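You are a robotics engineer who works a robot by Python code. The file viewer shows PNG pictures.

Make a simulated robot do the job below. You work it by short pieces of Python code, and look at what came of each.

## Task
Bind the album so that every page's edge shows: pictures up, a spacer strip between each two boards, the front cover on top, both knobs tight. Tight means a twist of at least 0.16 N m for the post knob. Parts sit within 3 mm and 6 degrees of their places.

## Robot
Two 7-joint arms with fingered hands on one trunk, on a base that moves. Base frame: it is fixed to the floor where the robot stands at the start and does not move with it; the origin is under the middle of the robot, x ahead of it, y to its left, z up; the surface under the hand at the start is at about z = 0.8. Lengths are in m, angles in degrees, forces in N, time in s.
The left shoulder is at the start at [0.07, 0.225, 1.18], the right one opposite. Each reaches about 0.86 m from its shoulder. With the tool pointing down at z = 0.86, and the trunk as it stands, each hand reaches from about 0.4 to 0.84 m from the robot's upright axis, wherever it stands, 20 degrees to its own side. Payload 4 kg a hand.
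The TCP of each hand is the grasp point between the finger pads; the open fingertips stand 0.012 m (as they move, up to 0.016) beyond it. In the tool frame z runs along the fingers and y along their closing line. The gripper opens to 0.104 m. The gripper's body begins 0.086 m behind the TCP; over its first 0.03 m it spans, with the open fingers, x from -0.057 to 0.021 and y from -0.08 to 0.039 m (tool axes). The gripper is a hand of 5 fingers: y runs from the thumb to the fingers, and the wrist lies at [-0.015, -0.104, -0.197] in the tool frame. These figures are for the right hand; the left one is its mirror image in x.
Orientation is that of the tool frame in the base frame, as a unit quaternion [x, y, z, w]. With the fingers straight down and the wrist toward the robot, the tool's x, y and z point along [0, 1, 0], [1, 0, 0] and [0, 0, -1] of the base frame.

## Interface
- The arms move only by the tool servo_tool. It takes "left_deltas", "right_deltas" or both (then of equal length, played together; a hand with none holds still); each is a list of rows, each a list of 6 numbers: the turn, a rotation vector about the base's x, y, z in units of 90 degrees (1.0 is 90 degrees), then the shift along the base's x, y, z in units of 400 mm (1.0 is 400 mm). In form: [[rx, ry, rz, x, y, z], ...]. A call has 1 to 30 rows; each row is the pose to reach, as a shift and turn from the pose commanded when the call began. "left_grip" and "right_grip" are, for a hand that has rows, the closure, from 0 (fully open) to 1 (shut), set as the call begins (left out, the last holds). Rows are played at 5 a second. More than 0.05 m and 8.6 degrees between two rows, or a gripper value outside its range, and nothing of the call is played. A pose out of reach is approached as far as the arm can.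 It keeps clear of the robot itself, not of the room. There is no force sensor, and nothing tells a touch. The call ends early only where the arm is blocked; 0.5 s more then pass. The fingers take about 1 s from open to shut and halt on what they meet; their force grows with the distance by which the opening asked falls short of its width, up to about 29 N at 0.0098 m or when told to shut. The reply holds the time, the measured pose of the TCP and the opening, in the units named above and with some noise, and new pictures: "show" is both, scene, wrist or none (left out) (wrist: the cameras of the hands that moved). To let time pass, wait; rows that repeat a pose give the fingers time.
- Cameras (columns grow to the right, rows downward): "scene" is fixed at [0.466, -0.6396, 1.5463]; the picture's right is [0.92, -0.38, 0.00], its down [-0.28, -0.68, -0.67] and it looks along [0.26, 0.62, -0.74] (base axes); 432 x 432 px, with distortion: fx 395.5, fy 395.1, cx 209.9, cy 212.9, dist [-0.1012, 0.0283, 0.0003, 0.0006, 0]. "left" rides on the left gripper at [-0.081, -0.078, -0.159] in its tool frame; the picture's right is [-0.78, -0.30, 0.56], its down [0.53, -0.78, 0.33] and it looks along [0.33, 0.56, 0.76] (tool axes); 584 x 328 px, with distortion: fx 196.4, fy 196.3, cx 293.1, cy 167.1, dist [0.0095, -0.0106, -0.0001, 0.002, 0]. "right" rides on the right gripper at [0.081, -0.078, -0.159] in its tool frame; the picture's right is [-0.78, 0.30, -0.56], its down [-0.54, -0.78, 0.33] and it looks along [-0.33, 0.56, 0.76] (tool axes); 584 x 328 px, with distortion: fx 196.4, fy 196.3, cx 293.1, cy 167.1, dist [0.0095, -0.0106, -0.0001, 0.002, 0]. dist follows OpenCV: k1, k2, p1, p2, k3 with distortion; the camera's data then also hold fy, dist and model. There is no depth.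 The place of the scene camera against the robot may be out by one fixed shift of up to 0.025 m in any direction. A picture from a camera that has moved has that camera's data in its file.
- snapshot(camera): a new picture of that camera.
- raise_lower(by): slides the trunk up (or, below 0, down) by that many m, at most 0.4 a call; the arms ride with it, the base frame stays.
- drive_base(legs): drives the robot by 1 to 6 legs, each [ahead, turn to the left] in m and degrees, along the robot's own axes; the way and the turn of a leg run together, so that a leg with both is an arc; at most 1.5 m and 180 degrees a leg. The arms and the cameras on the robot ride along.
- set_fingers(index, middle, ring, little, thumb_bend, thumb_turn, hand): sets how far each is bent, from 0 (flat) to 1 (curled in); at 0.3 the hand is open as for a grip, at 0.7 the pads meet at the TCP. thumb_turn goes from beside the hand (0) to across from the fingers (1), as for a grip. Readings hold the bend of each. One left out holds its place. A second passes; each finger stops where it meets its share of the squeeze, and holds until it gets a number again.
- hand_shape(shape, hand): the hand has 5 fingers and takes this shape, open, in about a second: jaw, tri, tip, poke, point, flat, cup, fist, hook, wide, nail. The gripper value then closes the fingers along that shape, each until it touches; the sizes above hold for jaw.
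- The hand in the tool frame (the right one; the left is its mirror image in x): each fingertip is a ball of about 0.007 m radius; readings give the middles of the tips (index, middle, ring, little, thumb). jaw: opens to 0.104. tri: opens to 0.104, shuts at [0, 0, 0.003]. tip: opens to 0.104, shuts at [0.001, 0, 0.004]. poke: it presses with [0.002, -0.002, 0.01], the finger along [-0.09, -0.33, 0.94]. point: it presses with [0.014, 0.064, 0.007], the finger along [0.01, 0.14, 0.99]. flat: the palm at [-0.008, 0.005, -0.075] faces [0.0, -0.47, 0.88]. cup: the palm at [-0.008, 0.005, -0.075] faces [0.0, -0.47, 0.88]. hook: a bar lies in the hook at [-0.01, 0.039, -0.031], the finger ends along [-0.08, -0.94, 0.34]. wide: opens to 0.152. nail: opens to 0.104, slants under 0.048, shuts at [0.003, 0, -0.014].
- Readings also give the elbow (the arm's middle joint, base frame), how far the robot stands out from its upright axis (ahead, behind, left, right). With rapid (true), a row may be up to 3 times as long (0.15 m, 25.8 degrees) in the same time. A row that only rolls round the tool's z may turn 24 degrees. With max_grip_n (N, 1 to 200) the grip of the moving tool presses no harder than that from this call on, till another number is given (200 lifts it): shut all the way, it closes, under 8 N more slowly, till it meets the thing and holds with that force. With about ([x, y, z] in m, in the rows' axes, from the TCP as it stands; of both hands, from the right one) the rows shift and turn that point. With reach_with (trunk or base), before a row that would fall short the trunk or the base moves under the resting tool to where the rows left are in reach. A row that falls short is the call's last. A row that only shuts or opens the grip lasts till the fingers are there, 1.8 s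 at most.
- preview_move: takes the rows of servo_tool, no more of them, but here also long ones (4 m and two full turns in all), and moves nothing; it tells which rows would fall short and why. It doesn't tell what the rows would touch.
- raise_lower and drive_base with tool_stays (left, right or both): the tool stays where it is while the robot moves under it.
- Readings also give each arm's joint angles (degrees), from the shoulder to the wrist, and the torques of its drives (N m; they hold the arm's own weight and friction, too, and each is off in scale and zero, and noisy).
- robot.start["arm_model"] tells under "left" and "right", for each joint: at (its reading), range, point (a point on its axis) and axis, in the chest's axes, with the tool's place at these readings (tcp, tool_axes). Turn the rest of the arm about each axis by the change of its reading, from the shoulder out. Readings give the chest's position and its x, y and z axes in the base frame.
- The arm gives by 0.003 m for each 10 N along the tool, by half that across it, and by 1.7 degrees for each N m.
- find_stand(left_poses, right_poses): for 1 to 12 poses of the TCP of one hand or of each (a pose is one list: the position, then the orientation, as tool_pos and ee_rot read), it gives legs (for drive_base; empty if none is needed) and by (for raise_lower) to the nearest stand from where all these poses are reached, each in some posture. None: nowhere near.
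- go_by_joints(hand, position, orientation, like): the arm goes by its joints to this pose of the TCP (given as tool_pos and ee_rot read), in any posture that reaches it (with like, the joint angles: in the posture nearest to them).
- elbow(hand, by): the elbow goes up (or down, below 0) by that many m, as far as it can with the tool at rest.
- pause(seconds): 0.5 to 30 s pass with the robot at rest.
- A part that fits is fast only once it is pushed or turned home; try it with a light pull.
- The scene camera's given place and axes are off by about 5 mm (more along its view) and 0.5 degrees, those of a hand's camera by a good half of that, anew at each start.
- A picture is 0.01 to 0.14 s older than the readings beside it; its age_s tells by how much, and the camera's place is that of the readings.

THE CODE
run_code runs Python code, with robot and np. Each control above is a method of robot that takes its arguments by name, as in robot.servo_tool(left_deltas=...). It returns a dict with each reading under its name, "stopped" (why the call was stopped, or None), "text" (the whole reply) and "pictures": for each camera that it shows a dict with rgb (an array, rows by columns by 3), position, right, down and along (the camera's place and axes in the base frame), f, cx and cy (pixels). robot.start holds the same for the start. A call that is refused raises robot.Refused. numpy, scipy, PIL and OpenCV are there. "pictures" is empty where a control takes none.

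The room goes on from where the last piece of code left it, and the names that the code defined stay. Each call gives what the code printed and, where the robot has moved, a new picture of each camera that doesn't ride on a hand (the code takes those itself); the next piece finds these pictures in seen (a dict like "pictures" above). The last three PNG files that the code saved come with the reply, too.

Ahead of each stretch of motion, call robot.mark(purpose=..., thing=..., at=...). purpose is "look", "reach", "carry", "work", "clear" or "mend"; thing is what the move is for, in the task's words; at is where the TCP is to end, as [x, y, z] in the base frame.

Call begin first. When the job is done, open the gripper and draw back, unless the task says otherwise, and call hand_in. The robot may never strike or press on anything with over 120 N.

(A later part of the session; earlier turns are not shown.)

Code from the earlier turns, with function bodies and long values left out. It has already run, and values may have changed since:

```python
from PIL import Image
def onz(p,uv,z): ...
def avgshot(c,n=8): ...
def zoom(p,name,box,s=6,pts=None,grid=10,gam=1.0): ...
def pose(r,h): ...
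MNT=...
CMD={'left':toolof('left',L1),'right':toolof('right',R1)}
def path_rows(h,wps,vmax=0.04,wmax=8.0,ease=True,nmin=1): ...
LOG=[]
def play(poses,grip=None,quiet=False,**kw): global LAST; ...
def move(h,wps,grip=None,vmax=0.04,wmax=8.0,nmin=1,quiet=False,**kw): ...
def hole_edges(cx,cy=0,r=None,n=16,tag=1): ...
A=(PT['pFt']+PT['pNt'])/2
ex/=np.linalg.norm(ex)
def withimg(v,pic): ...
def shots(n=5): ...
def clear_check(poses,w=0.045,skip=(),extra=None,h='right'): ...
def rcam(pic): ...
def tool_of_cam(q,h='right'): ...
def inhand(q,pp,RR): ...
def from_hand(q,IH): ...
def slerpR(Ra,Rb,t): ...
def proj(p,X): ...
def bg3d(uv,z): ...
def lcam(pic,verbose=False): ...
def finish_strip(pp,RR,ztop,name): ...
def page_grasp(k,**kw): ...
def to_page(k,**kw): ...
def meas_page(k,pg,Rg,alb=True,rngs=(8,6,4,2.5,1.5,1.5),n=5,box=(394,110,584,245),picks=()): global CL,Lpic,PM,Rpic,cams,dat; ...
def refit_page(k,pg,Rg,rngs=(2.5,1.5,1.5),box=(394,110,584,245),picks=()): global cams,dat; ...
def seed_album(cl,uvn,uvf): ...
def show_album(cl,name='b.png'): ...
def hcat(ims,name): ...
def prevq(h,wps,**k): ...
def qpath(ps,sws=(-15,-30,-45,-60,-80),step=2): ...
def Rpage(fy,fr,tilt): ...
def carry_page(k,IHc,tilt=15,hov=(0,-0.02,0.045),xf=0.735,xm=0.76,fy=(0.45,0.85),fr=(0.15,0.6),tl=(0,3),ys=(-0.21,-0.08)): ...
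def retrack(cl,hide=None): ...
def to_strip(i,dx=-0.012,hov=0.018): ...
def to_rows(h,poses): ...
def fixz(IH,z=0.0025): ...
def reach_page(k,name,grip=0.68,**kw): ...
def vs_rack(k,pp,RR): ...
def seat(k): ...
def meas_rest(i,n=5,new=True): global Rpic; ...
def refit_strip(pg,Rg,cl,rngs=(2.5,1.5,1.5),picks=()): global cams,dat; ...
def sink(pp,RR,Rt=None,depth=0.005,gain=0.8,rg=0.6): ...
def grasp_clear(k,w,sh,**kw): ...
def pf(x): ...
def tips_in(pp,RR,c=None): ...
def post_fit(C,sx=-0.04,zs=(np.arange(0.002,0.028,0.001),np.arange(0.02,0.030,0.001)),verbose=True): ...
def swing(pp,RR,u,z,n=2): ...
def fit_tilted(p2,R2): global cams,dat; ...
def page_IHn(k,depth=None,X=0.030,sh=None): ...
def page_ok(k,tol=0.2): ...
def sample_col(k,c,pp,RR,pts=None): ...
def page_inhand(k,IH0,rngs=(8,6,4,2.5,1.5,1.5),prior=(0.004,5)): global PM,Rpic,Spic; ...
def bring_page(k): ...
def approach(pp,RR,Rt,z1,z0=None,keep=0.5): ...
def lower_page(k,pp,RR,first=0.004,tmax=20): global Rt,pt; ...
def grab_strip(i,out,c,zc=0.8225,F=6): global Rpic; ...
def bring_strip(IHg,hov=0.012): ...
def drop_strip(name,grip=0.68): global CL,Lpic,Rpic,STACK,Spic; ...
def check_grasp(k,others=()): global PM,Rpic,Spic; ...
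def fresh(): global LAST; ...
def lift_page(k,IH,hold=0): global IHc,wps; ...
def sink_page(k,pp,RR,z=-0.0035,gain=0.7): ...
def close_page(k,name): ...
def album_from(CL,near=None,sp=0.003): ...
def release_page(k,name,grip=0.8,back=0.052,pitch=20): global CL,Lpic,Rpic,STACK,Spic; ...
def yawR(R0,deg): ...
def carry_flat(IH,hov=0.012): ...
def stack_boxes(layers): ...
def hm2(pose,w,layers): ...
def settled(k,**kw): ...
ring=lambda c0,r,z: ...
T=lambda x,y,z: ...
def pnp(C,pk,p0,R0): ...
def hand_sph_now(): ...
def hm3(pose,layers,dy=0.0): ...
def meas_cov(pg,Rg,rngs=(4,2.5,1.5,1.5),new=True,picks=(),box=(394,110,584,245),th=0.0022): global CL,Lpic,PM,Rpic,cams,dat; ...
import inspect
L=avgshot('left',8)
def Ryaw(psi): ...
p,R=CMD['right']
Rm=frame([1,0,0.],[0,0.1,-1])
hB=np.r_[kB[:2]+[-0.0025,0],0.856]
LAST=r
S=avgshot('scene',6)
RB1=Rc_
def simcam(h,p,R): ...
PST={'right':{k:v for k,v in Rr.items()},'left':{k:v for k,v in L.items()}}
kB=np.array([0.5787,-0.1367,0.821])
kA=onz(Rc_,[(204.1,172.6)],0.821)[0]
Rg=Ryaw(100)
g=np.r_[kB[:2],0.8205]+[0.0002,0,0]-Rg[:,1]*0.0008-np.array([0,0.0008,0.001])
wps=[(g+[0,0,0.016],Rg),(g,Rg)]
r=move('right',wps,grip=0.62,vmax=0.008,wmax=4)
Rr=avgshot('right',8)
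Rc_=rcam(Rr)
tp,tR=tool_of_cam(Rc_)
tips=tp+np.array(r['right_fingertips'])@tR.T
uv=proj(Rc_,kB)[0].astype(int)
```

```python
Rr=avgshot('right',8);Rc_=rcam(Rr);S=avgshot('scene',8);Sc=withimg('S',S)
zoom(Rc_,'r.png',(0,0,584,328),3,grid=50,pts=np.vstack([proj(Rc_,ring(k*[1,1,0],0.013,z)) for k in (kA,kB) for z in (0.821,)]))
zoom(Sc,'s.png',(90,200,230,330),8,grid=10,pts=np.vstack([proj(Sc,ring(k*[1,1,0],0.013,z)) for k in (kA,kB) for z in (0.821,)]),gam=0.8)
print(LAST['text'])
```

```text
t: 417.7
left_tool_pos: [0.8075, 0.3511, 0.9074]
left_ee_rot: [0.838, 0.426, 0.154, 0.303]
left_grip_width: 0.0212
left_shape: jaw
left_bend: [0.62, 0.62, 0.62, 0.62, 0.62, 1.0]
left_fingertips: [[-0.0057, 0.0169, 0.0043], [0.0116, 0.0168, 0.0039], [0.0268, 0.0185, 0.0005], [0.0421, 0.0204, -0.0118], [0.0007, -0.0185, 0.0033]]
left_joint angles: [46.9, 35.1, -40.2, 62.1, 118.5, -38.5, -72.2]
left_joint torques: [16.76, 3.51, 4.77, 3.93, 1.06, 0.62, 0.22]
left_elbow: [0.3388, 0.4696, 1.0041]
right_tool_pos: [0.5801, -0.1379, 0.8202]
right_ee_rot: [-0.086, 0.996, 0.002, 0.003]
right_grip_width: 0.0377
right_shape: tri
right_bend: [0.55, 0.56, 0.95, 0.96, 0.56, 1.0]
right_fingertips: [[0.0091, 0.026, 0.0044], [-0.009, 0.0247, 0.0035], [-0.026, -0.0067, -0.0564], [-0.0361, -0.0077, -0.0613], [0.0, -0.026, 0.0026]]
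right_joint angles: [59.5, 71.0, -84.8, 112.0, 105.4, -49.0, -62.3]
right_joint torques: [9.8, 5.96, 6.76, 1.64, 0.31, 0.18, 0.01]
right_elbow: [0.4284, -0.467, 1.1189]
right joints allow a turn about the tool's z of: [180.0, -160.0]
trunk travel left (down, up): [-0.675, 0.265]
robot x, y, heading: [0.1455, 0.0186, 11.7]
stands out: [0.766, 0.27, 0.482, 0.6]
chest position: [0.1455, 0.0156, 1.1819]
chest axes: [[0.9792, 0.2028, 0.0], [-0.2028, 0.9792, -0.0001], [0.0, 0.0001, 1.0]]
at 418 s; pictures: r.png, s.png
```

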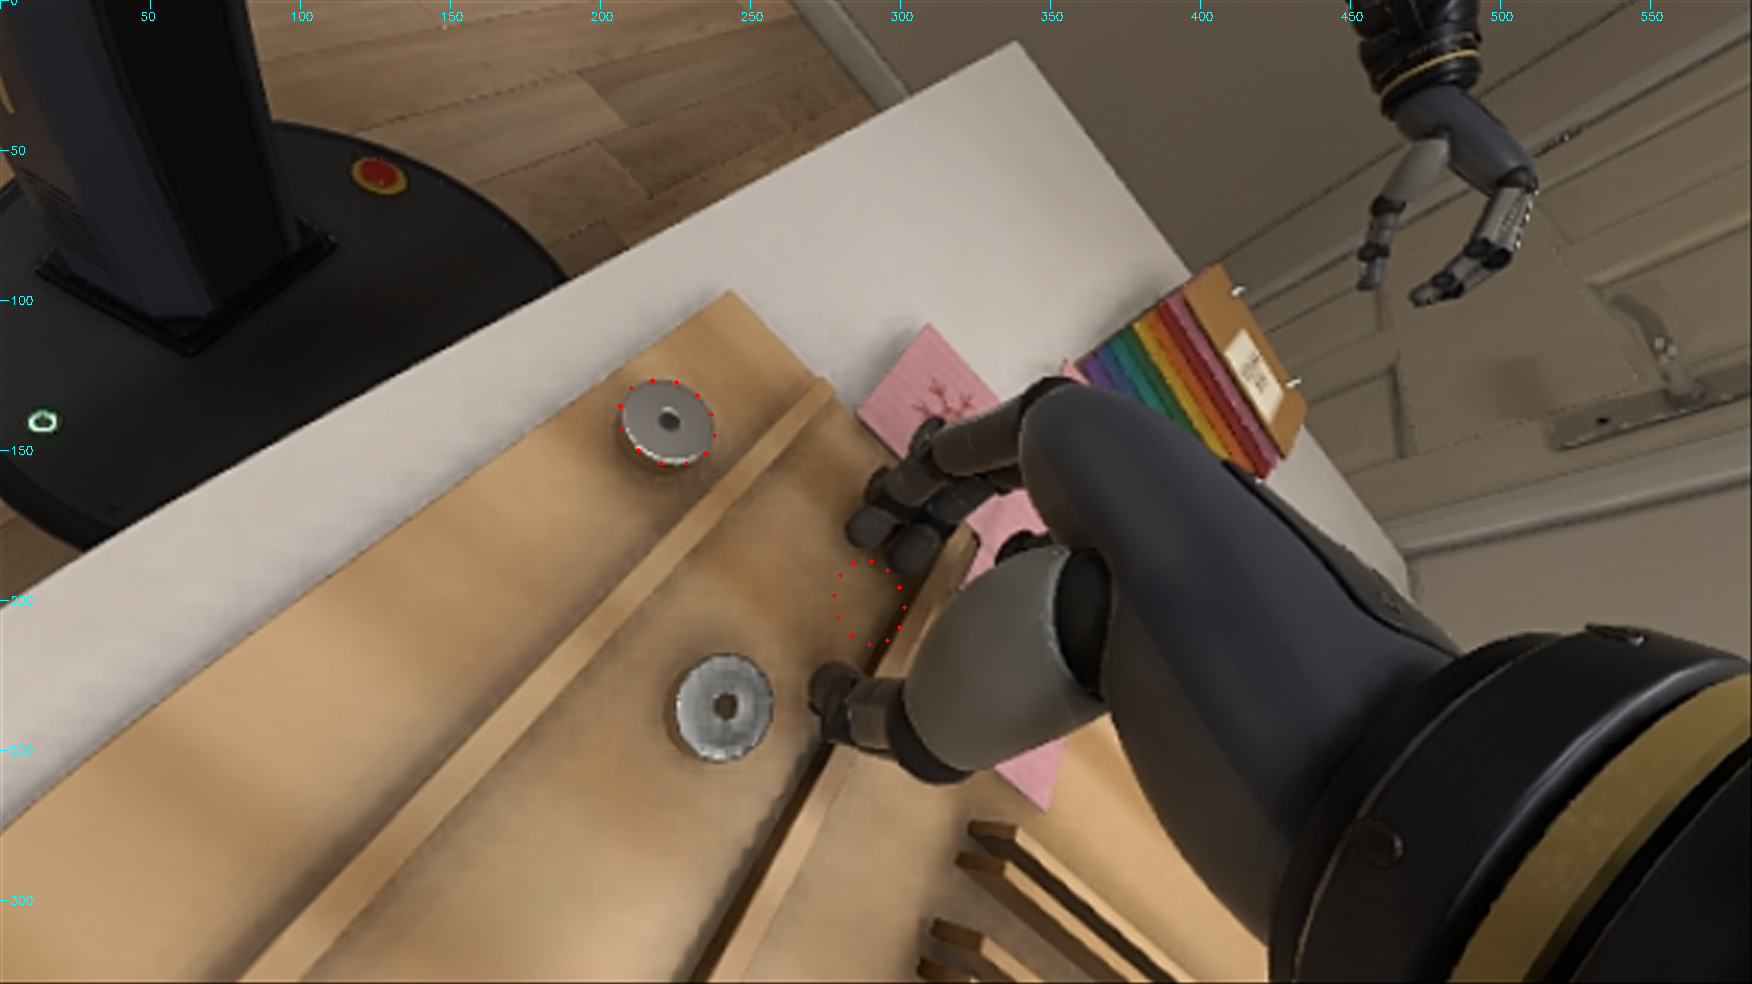

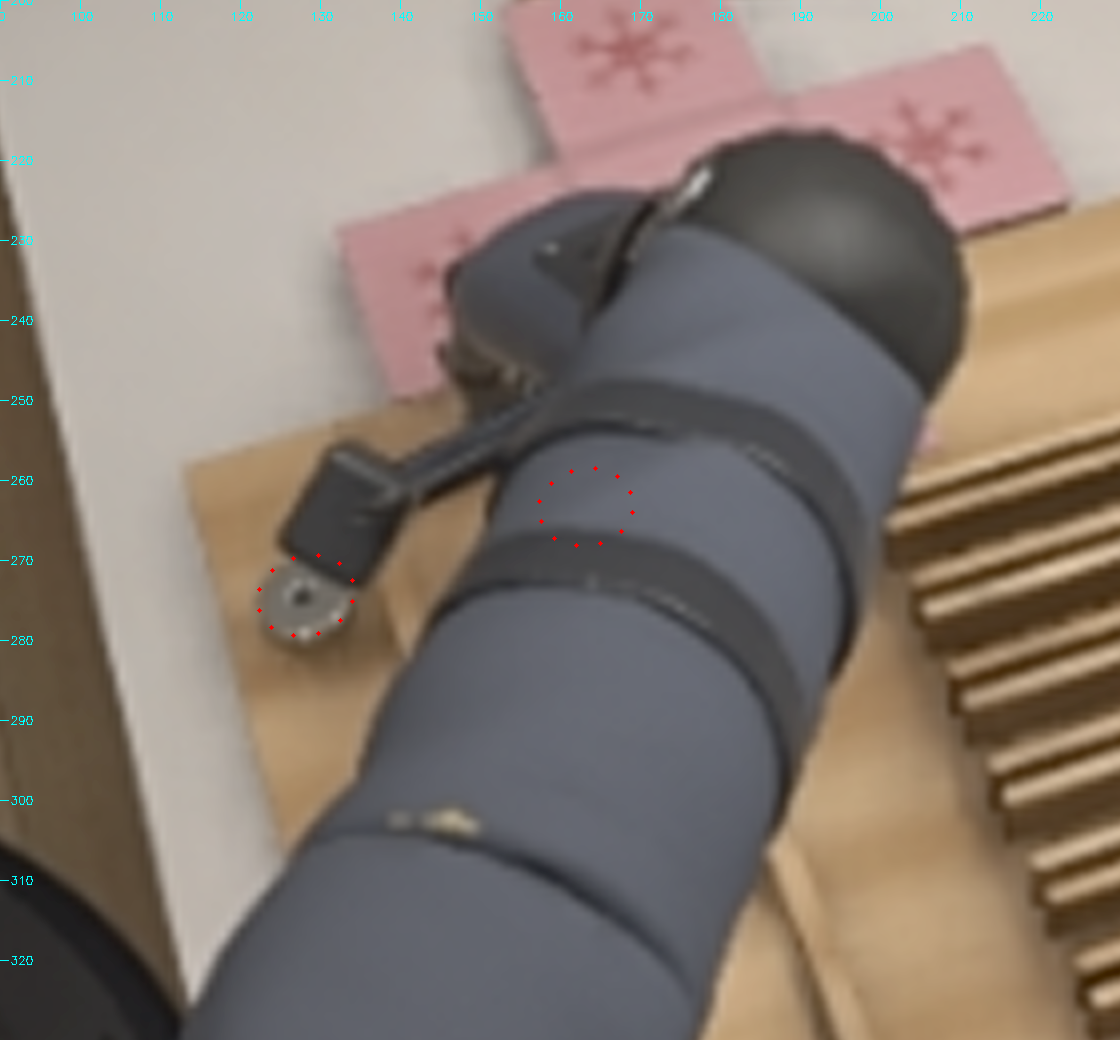

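```python
kB2=onz(Rc_,[(241.8,235.4)],0.821)[0];print(kB2)
a=zoom(Rc_,None,(215,208,270,263),16,pts=np.vstack([proj(Rc_,ring(kB2*[1,1,0],0.013,z)) for z in (0.821,)]),gam=0.8)
b=zoom(Rc_,None,(195,115,250,170),16,pts=np.vstack([proj(Rc_,ring(kA*[1,1,0],0.013,z)) for z in (0.821,0.8075)]),gam=0.8)
Image.fromarray(np.hstack([a,b])).save('k.png')
print(Rc_['position'])
for r_ in LOG[-3:]: print(r_['t'],r_['right_tool_pos'],r_['right_joint angles'],r_['chest position'])
```

```text
[ 0.5582 -0.1869  0.821 ]
[ 0.5154 -0.2254  0.9714]
405.1 [0.7387, 0.1303, 0.8548] [59.9, 8.8, -54.4, 64.8, 56.4, -98.8, 142.0] [0.1453, 0.0149, 1.1798]
410.3 [0.5744, -0.1352, 0.8577] [63.1, 75.6, -84.4, 119.4, 100.8, -46.2, -46.4] [0.1459, 0.0155, 1.1818]
417.7 [0.5801, -0.1379, 0.8202] [59.5, 71.0, -84.8, 112.0, 105.4, -49.0, -62.3] [0.1455, 0.0156, 1.1819]
at 418 s; pictures: k.png
```

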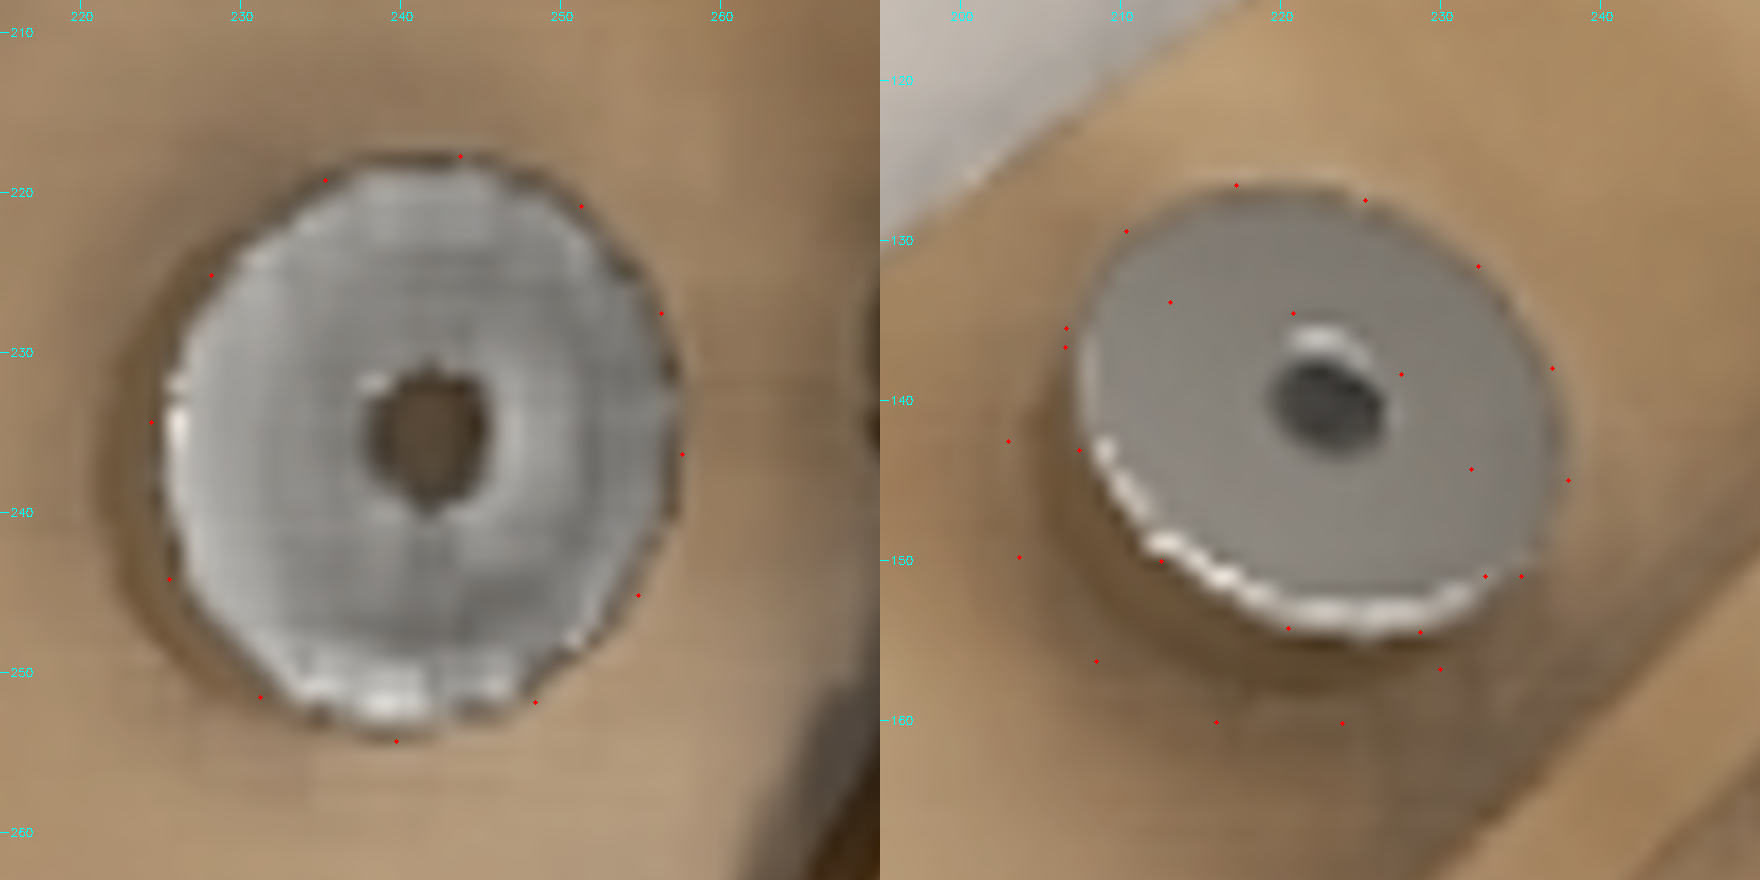

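```python
RB2=avgshot('right',24);RB2=rcam(RB2)
def kz(c,k,name=None,half=20,s=18,gam=0.6,rings=()):
    uv=proj(c,k)[0].round().astype(int)
    pts=np.vstack([proj(c,ring(k*[1,1,0],r_,z)) for r_,z in rings]) if rings else None
    return zoom(c,name,(uv[0]-half,uv[1]-half,uv[0]+half,uv[1]+half),s,pts=pts,gam=gam)
kB1=np.array([0.5789,-0.1368,0.821])
top=np.hstack([kz(RB1,kB1,half=24,s=16),kz(RB1,kA,half=24,s=16)]);bot=np.hstack([kz(RB2,kB2,half=24,s=16),kz(RB2,kA,half=24,s=16)])
Image.fromarray(np.vstack([top,bot])).save('k.png')
for c,k in ((RB1,kB1),(RB1,kA),(RB2,kB2),(RB2,kA)):
    u,v=proj(c,k)[0].round().astype(int); d=k-c['position']
    print('angle %.0f'%np.degrees(np.arctan2(np.hypot(*d[:2]),-d[2])),c['rgb'][v-1:v+2,u-1:u+2].reshape(-1,3).mean(0).round())
```

```text
angle 30 [54. 52. 48.]
angle 21 [69. 67. 62.]
angle 21 [64. 51. 36.]
angle 31 [46. 44. 41.]
at 418 s; pictures: k.png
```

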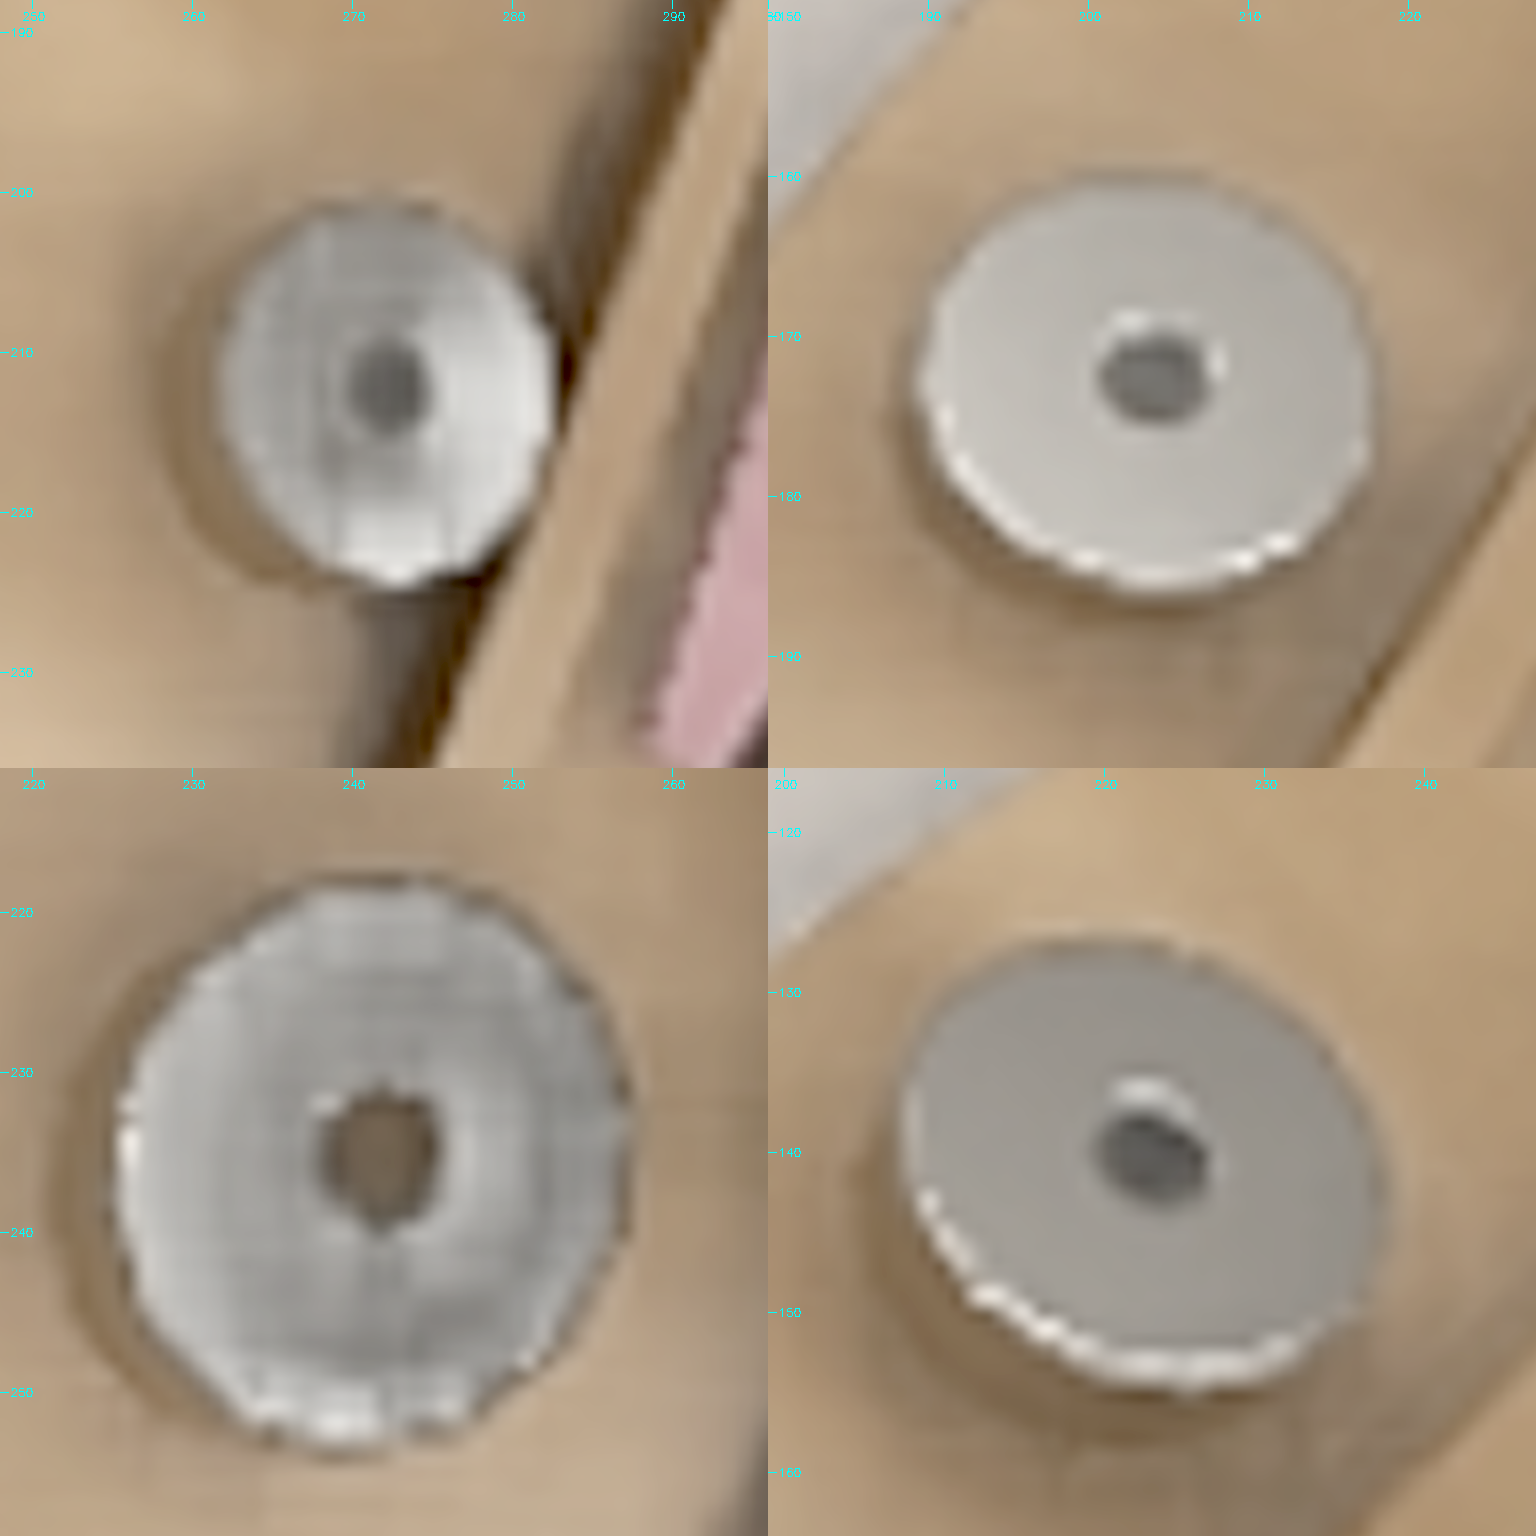

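```python
p,R=CMD['right'];Rg=Ryaw(90)
hB=np.r_[kB2[:2]+[-0.001,0.001],0.854]
wps=[(p+[-0.001,0,0.024],slerpR(R,Rg,0.2)),(hB,Rg)]
print(prevq('right',wps,vmax=0.02,wmax=4))
robot.mark(purpose='mend',thing='first knob, which slid away',at=[float(x) for x in np.r_[kB2[:2],0.8205]])
r=move('right',wps,grip=0.56,vmax=0.02,wmax=4)
print(r['right_fingertips'])
RB3=rcam(avgshot('right',16));S=avgshot('scene',6);Sc=withimg('S',S)
Image.fromarray(np.vstack([np.hstack([kz(RB1,kB1,half=24,s=16),kz(RB3,kB2,half=24,s=16,rings=[(0.013,0.821)])]),np.hstack([kz(RB1,kA,half=24,s=16),kz(RB3,kA,half=24,s=16,rings=[(0.013,0.821)])])])).save('k.png')
for c,k in ((RB1,kB1),(RB3,kB2),(RB3,kA)):
    u,v=proj(c,k)[0].round().astype(int); d=k-c['position']
    print('angle %.0f'%np.degrees(np.arctan2(np.hypot(*d[:2]),-d[2])),c['rgb'][v-1:v+2,u-1:u+2].reshape(-1,3).mean(0).round())
```

```text
(True, 5, 'every row is in reach')
t 419.2 stopped=None
 right p=[ 0.5564 -0.1858  0.854 ] dp=[-0.8  0.1  0. ] dR=[ 0.23 -0.    0.  ] w=0.0456 q=[58.9, 84.5, -82.9, 120.6, 107.5, -45.9, -57.7] elbow=[0.3685, -0.5004, 1.1566]
[[0.0095, 0.0294, 0.0039], [-0.0089, 0.0289, 0.0031], [-0.0252, -0.007, -0.0551], [-0.0372, -0.0078, -0.0625], [0.0, -0.0311, 0.0032]]
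angle 30 [54. 52. 48.]
angle 30 [50. 40. 30.]
angle 35 [48. 45. 41.]
at 419 s; pictures: scene, k.png
```

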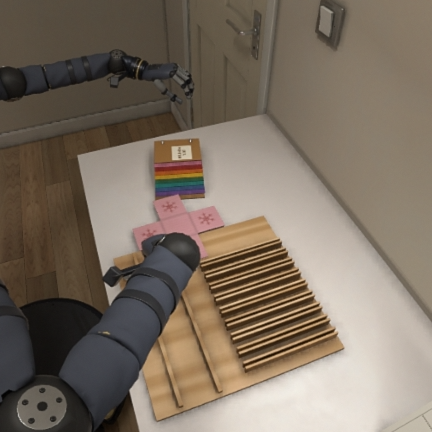

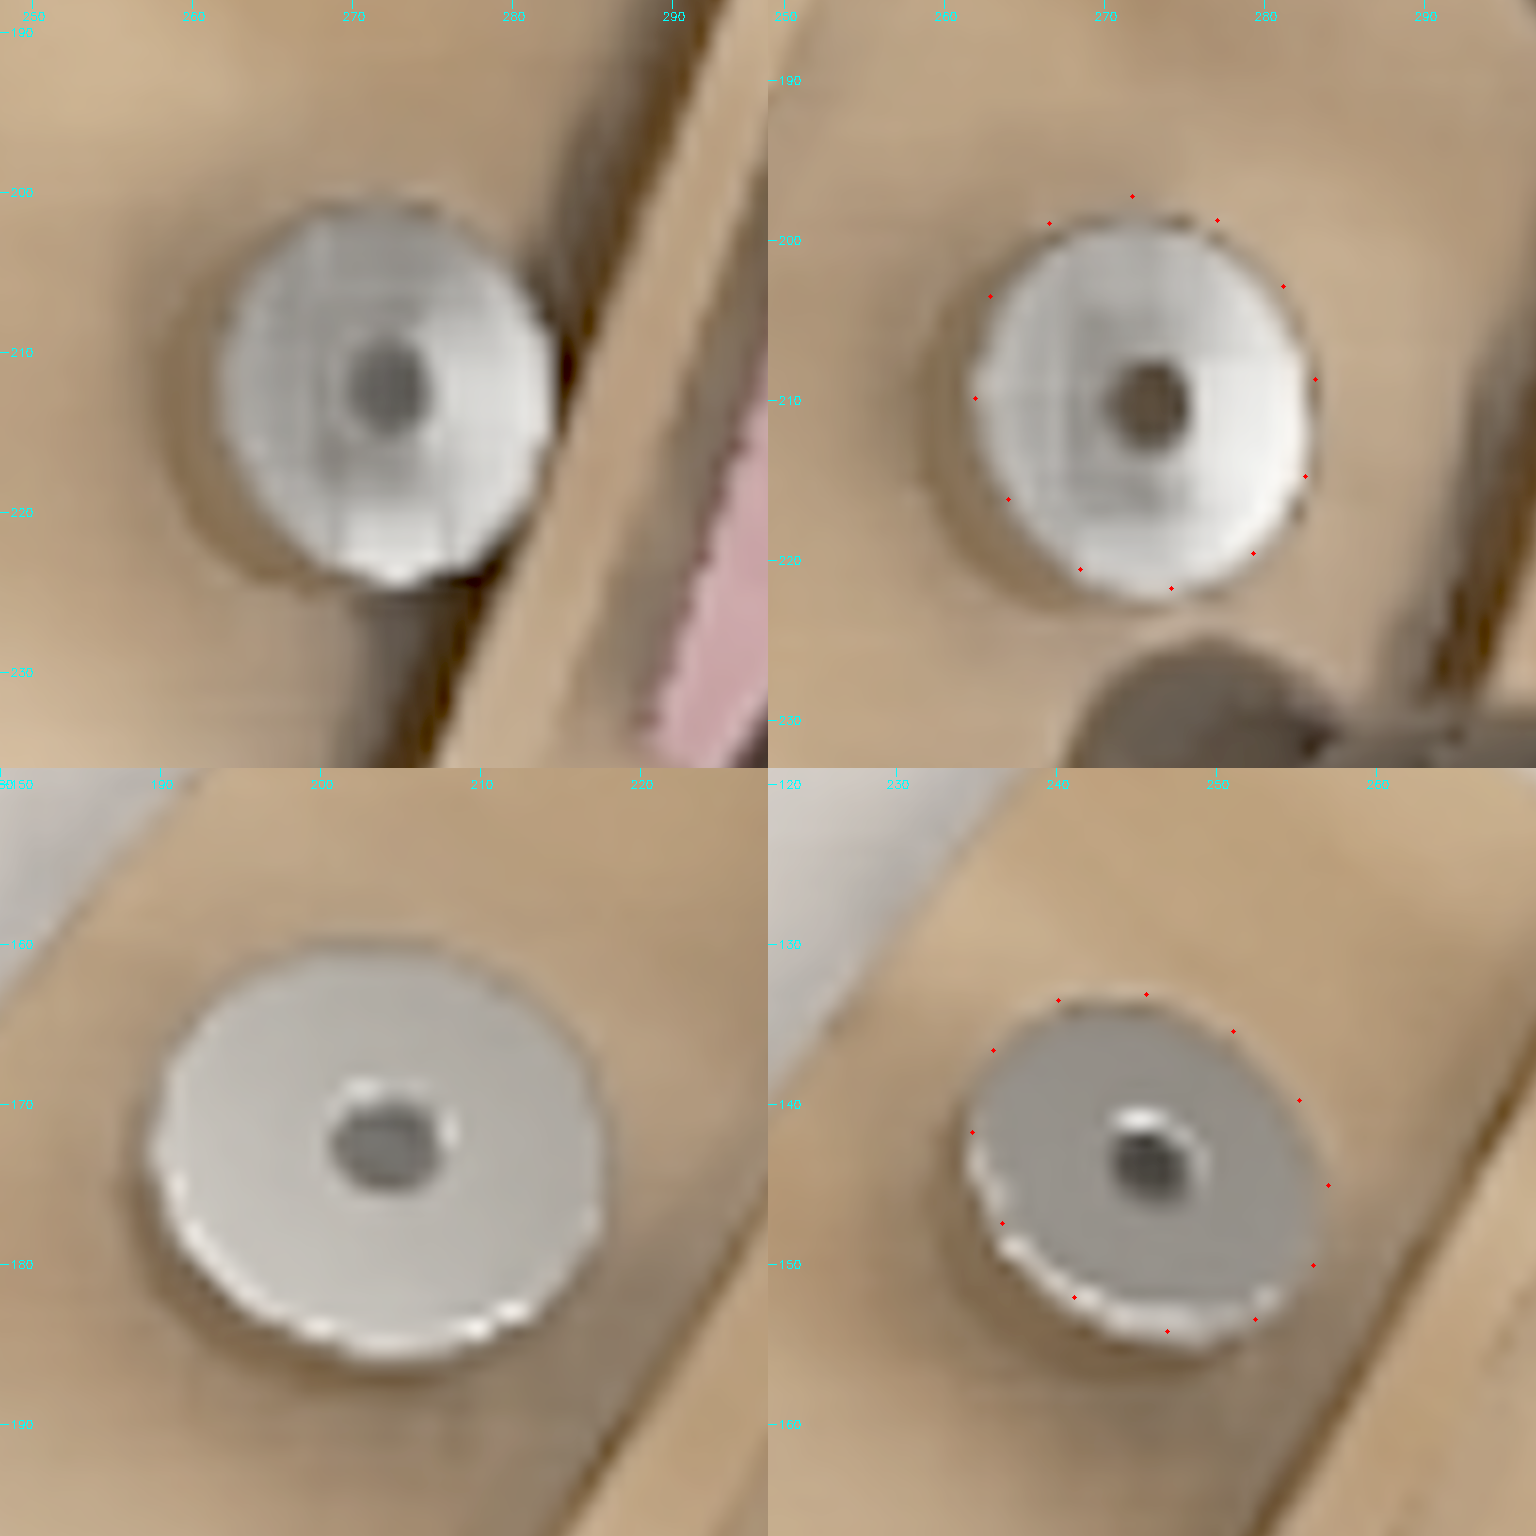

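```python
kB2=onz(RB3,[(272.8,210.3)],0.821)[0];kA3=onz(RB3,[(245.6,143.6)],0.821)[0];print(kB2,kA3,kA)
p,R=CMD['right'];Rg=Ryaw(97)
hA=np.array([0.4992-0.0025,-0.1356-0.0005,0.837])
wps=[(hA+[0.006,-0.005,0.010],Rg),(hA,Rg)]
print(prevq('right',wps,vmax=0.018,wmax=4))
robot.mark(purpose='reach',thing='knob for the near post',at=[0.4967,-0.136,0.8205])
r=move('right',wps,vmax=0.018,wmax=4)
print(r['right_fingertips'],r['right_joint torques'])
Rc_=rcam(avgshot('right',12));tp,tR=tool_of_cam(Rc_);print(tp)
tips=tp+np.array(r['right_fingertips'])@tR.T
low=tips[[0,1,4]]*[1,1,0]+[0,0,0.817]
uv=proj(Rc_,kA)[0].astype(int)
zoom(Rc_,'k.png',(uv[0]-50,uv[1]-50,uv[0]+50,uv[1]+55),10,pts=np.vstack([proj(Rc_,ring(kA*[1,1,0],0.013,0.821)),proj(Rc_,tips)]+[proj(Rc_,ring(t_,0.007,0)) for t_ in low]),gam=0.8);print(tips)
```

```text
[ 0.5585 -0.188   0.821 ] [ 0.4987 -0.1362  0.821 ] [ 0.4992 -0.1356  0.821 ]
(True, 6, 'every row is in reach')
t 420.9 stopped=None
 right p=[ 0.4956 -0.1378  0.8384] dp=[-1.1 -1.7  1.4] dR=[ 0.01 -0.11 -0.  ] w=0.0456 q=[55.2, 81.0, -85.5, 130.4, 94.0, -42.3, -48.2] elbow=[0.3839, -0.4944, 1.1405]
[[0.0095, 0.0294, 0.0039], [-0.0089, 0.0289, 0.0031], [-0.0252, -0.007, -0.0551], [-0.0372, -0.0078, -0.0625], [0.0, -0.0311, 0.0032]] [6.66, 6.15, 5.35, 2.27, 0.24, 0.52, -0.02]
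[ 0.4953 -0.1381  0.8369]
[[ 0.4824 -0.1101  0.8329]
 [ 0.5007 -0.1083  0.8337]
 [ 0.5212 -0.142   0.892 ]
 [ 0.5332 -0.1413  0.8994]
 [ 0.4991 -0.169   0.8337]]
at 421 s; pictures: scene, k.png
```

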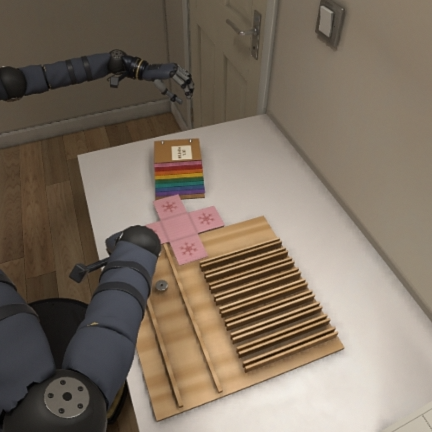

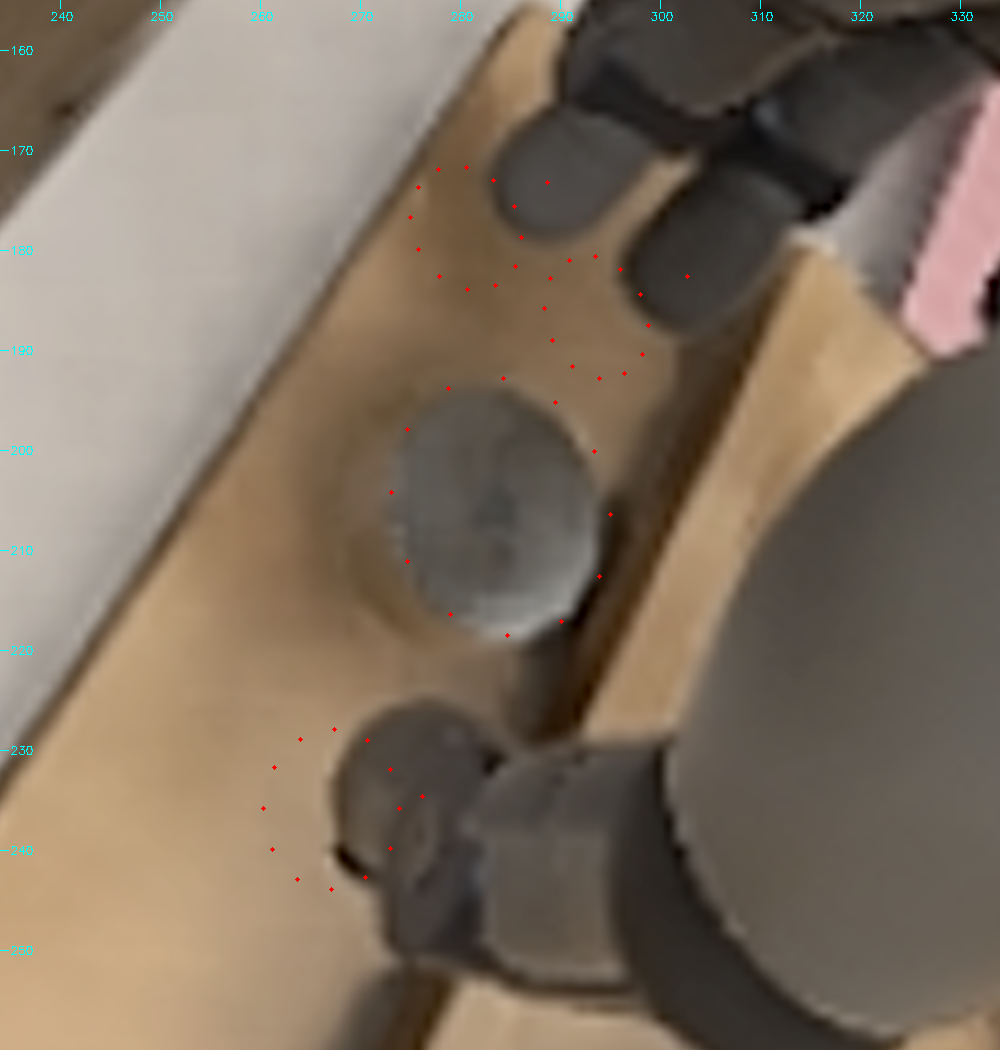

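```python
kA=np.array([0.4988,-0.1361,0.821])
p,R=CMD['right']
g=p+[0.0012,0.0015,0];g[2]=0.8203
r=move('right',[(g,R)],vmax=0.0035)
print(r['right_fingertips'],r['right_joint torques'])
Rc_=rcam(avgshot('right',8));tp,tR=tool_of_cam(Rc_);print(tp)
tips=tp+np.array(r['right_fingertips'])@tR.T
uv=proj(Rc_,kA)[0].astype(int)
zoom(Rc_,'k.png',(uv[0]-50,uv[1]-50,uv[0]+50,uv[1]+55),10,pts=np.vstack([proj(Rc_,ring(kA*[1,1,0],0.013,0.821)),proj(Rc_,tips)]),gam=0.8);print(tips)
```

```text
t 422.4 stopped=None
 right p=[ 0.4981 -0.1341  0.8209] dp=[0.2 0.5 0.6] dR=[ 0.01 -0.11 -0.  ] w=0.0456 q=[59.1, 79.3, -91.8, 128.5, 93.3, -40.0, -48.7] elbow=[0.3933, -0.4919, 1.1354]
[[0.0095, 0.0294, 0.0039], [-0.0089, 0.0289, 0.0031], [-0.0252, -0.007, -0.0551], [-0.0372, -0.0078, -0.0625], [0.0, -0.0311, 0.0032]] [6.86, 4.74, 5.77, 2.01, 0.35, 0.44, -0.02]
[ 0.4984 -0.1357  0.8205]
[[ 0.4854 -0.1077  0.8166]
 [ 0.5037 -0.106   0.8174]
 [ 0.5242 -0.1396  0.8756]
 [ 0.5361 -0.139   0.8831]
 [ 0.5021 -0.1666  0.8173]]
at 422 s; pictures: scene, k.png
```

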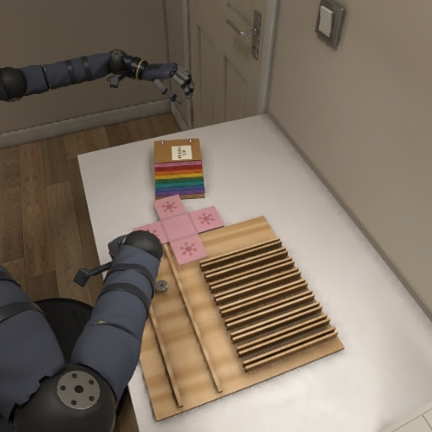

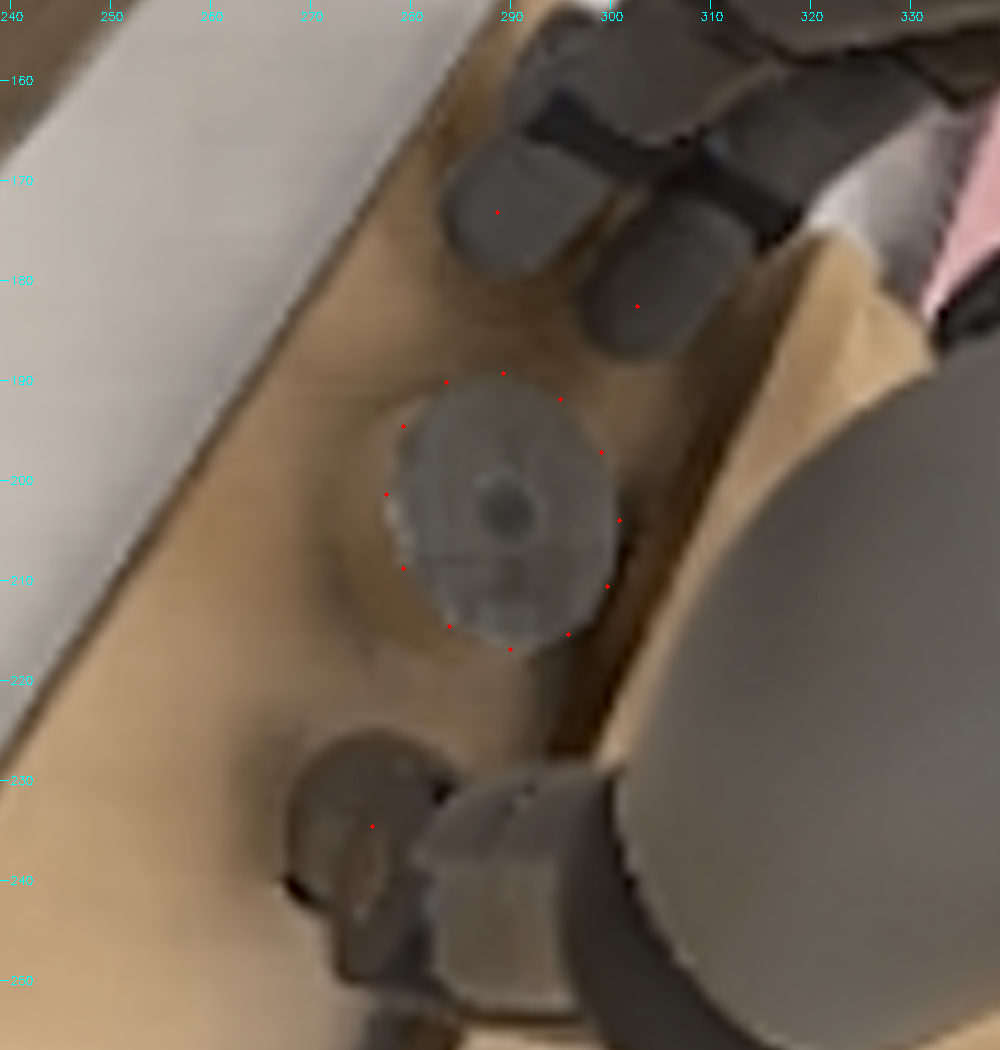

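```python
r=play({'right':[CMD['right']]},{'right':1.0},max_grip_n=7)
print(r['right_fingertips'],r['right_bend'],r['right_joint torques'])
Rc_=rcam(avgshot('right',8));tp,tR=tool_of_cam(Rc_);print(tp)
tips=tp+np.array(r['right_fingertips'])@tR.T
uv=proj(Rc_,kA)[0].astype(int)
zoom(Rc_,'k.png',(uv[0]-35,uv[1]-35,uv[0]+35,uv[1]+40),14,pts=np.vstack([proj(Rc_,ring(kA*[1,1,0],0.013,0.821)),proj(Rc_,tips)]),gam=0.8);print(tips)
```

```text
t 424.3 stopped=None
 right p=[ 0.4981 -0.134   0.8211] dp=[0.2 0.6 0.8] dR=[ 0.01 -0.11 -0.  ] w=0.0183 q=[59.1, 79.3, -91.7, 128.5, 93.2, -40.0, -48.7] elbow=[0.3933, -0.4919, 1.1354]
[[0.0091, 0.0145, 0.004], [-0.009, 0.0157, 0.0038], [-0.0249, -0.0065, -0.0593], [-0.0353, -0.0084, -0.0656], [-0.0003, -0.0186, 0.0028]] [0.64, 0.64, 0.98, 0.99, 0.62, 1.0] [6.86, 4.95, 5.48, 2.96, 0.24, 0.48, 0.01]
[ 0.4984 -0.1356  0.8206]
[[ 0.4876 -0.1223  0.8166]
 [ 0.5054 -0.1189  0.8169]
 [ 0.5238 -0.1391  0.88  ]
 [ 0.5344 -0.1397  0.8863]
 [ 0.501  -0.154   0.8178]]
at 424 s; pictures: scene, k.png
```

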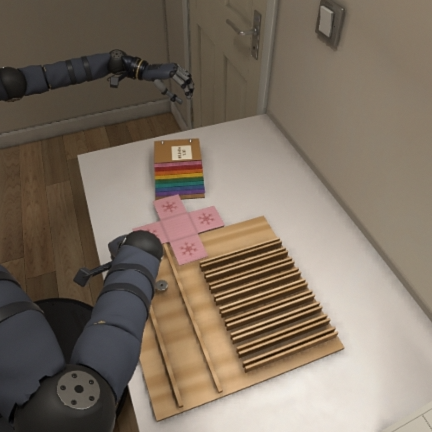

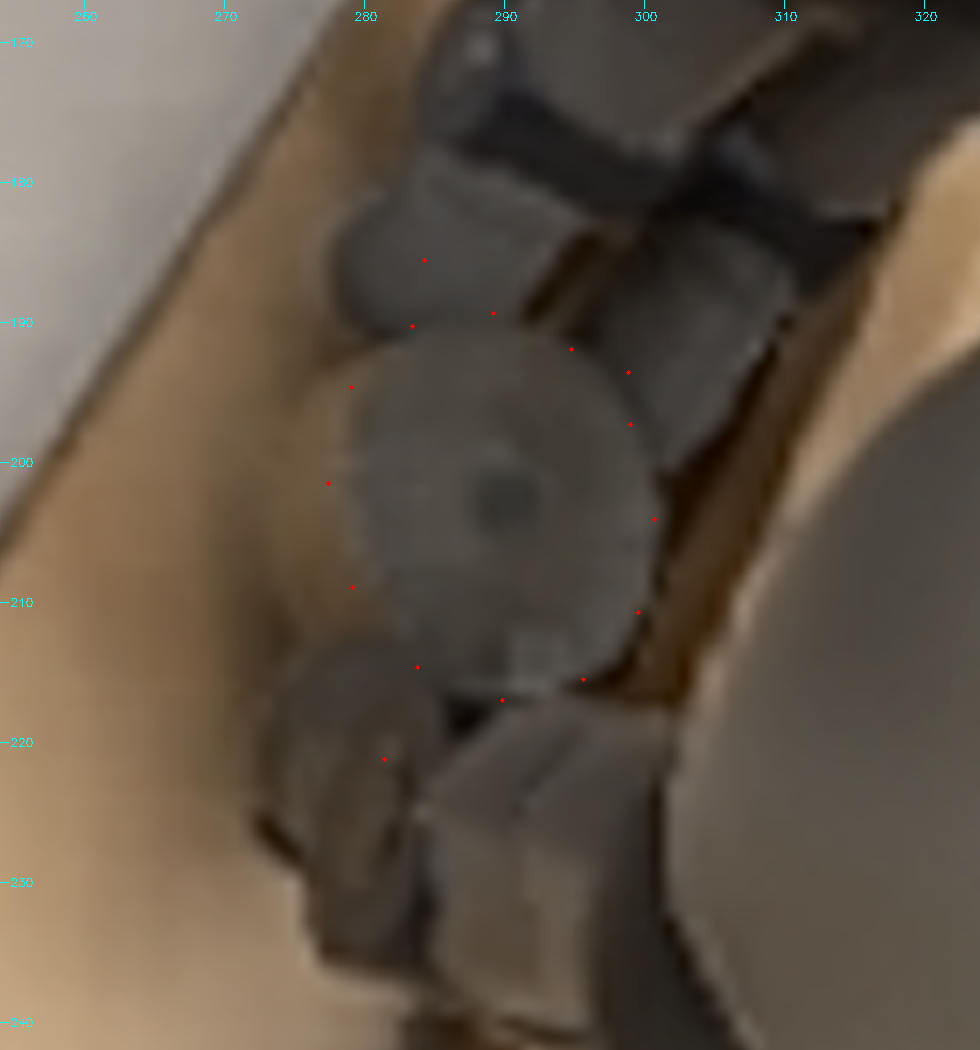

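```python
PN=A-0.04*ex;PF=A+0.04*ex;print(PN,PF)
p,R=CMD['right'];Rg=Ryaw(72)
hN=np.r_[PN[:2],0.8476+0.013+0.008]
wps=[(p+[-0.001,0,0.035],R),(np.array([0.56,-0.03,0.895]),Ryaw(88)),(hN+[-0.015,-0.03,0.022],Ryaw(73)),(hN,Rg)]
print(prevq('right',wps,vmax=0.035,wmax=6))
ps=path_rows('right',wps,vmax=0.035,wmax=6);clear_check(ps,0.02)
robot.mark(purpose='carry',thing='knob to the near post',at=[float(PN[0]),float(PN[1]),0.856])
ps=[(p+[0,0,0.004],R)]+ps
r=play({'right':ps},{'right':1.0},max_grip_n=12)
print(r['right_fingertips'],r['right_bend'],r['right_joint torques'])
Rc_=rcam(avgshot('right',12));Lc=lcam(avgshot('left',12),True);tp,tR=tool_of_cam(Rc_);print(tp)
def knob_view(kc,post,name='k.png',half=42,s=11):
    out=[]
    for c in (Rc_,Lc):
        uv=proj(c,(kc+post)/2)[0].astype(int)
        pts=np.vstack([proj(c,ring(kc,0.0128,0)),proj(c,ring(kc,0.0128,-0.0135)),proj(c,kc),proj(c,ring(post,0.002,0)[::2]),proj(c,ring(post,0.002,-0.008)[::2])])
        out.append(zoom(c,None,(uv[0]-half,uv[1]-half,uv[0]+half,uv[1]+half),s,pts=pts,gam=0.7))
    Image.fromarray(np.hstack(out)).save(name)
kc=tp+tR@[0,-0.0005,-0.0004];knob_view(kc,PN)
```

```text
[0.7032 0.2509 0.8476] [0.7795 0.227  0.8476]
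(True, 15, 'every row is in reach')
clear {'strips': (0.002, 0), 'table': (0.024, 0), 'pNt': (0.016, 14), 'pFt': (0.033, 14), 'layer4': (0.036, 14), 'layer5': (0.032, 14), 'layer6': (0.028, 14), 'layer7': (0.024, 14), 'layer8': (0.02, 14), 'layer9': (0.017, 14)}
t 428.0 stopped=None
 right p=[0.7043 0.2536 0.8679] dp=[ 1.1  2.7 -0.7] dR=[ 0.34 -0.05  0.05] w=0.0168 q=[73.4, 5.7, -84.2, 66.3, 73.6, -49.9, -0.4] elbow=[0.5737, -0.1403, 1.0872]
[[0.0091, 0.0145, 0.004], [-0.009, 0.0157, 0.0038], [-0.0247, -0.004, -0.065], [-0.037, -0.0056, -0.0697], [0.0005, -0.0184, 0.0035]] [0.64, 0.65, 1.0, 1.0, 0.62, 1.0] [19.0, -1.29, 7.01, 2.04, -0.09, 0.78, 0.0]
bg 8 [ 0.06 -0.01 -0.13] [-0.43 -0.06  0.35] res 1.6
[0.7051 0.2523 0.8703]
at 428 s; pictures: scene, k.png
```

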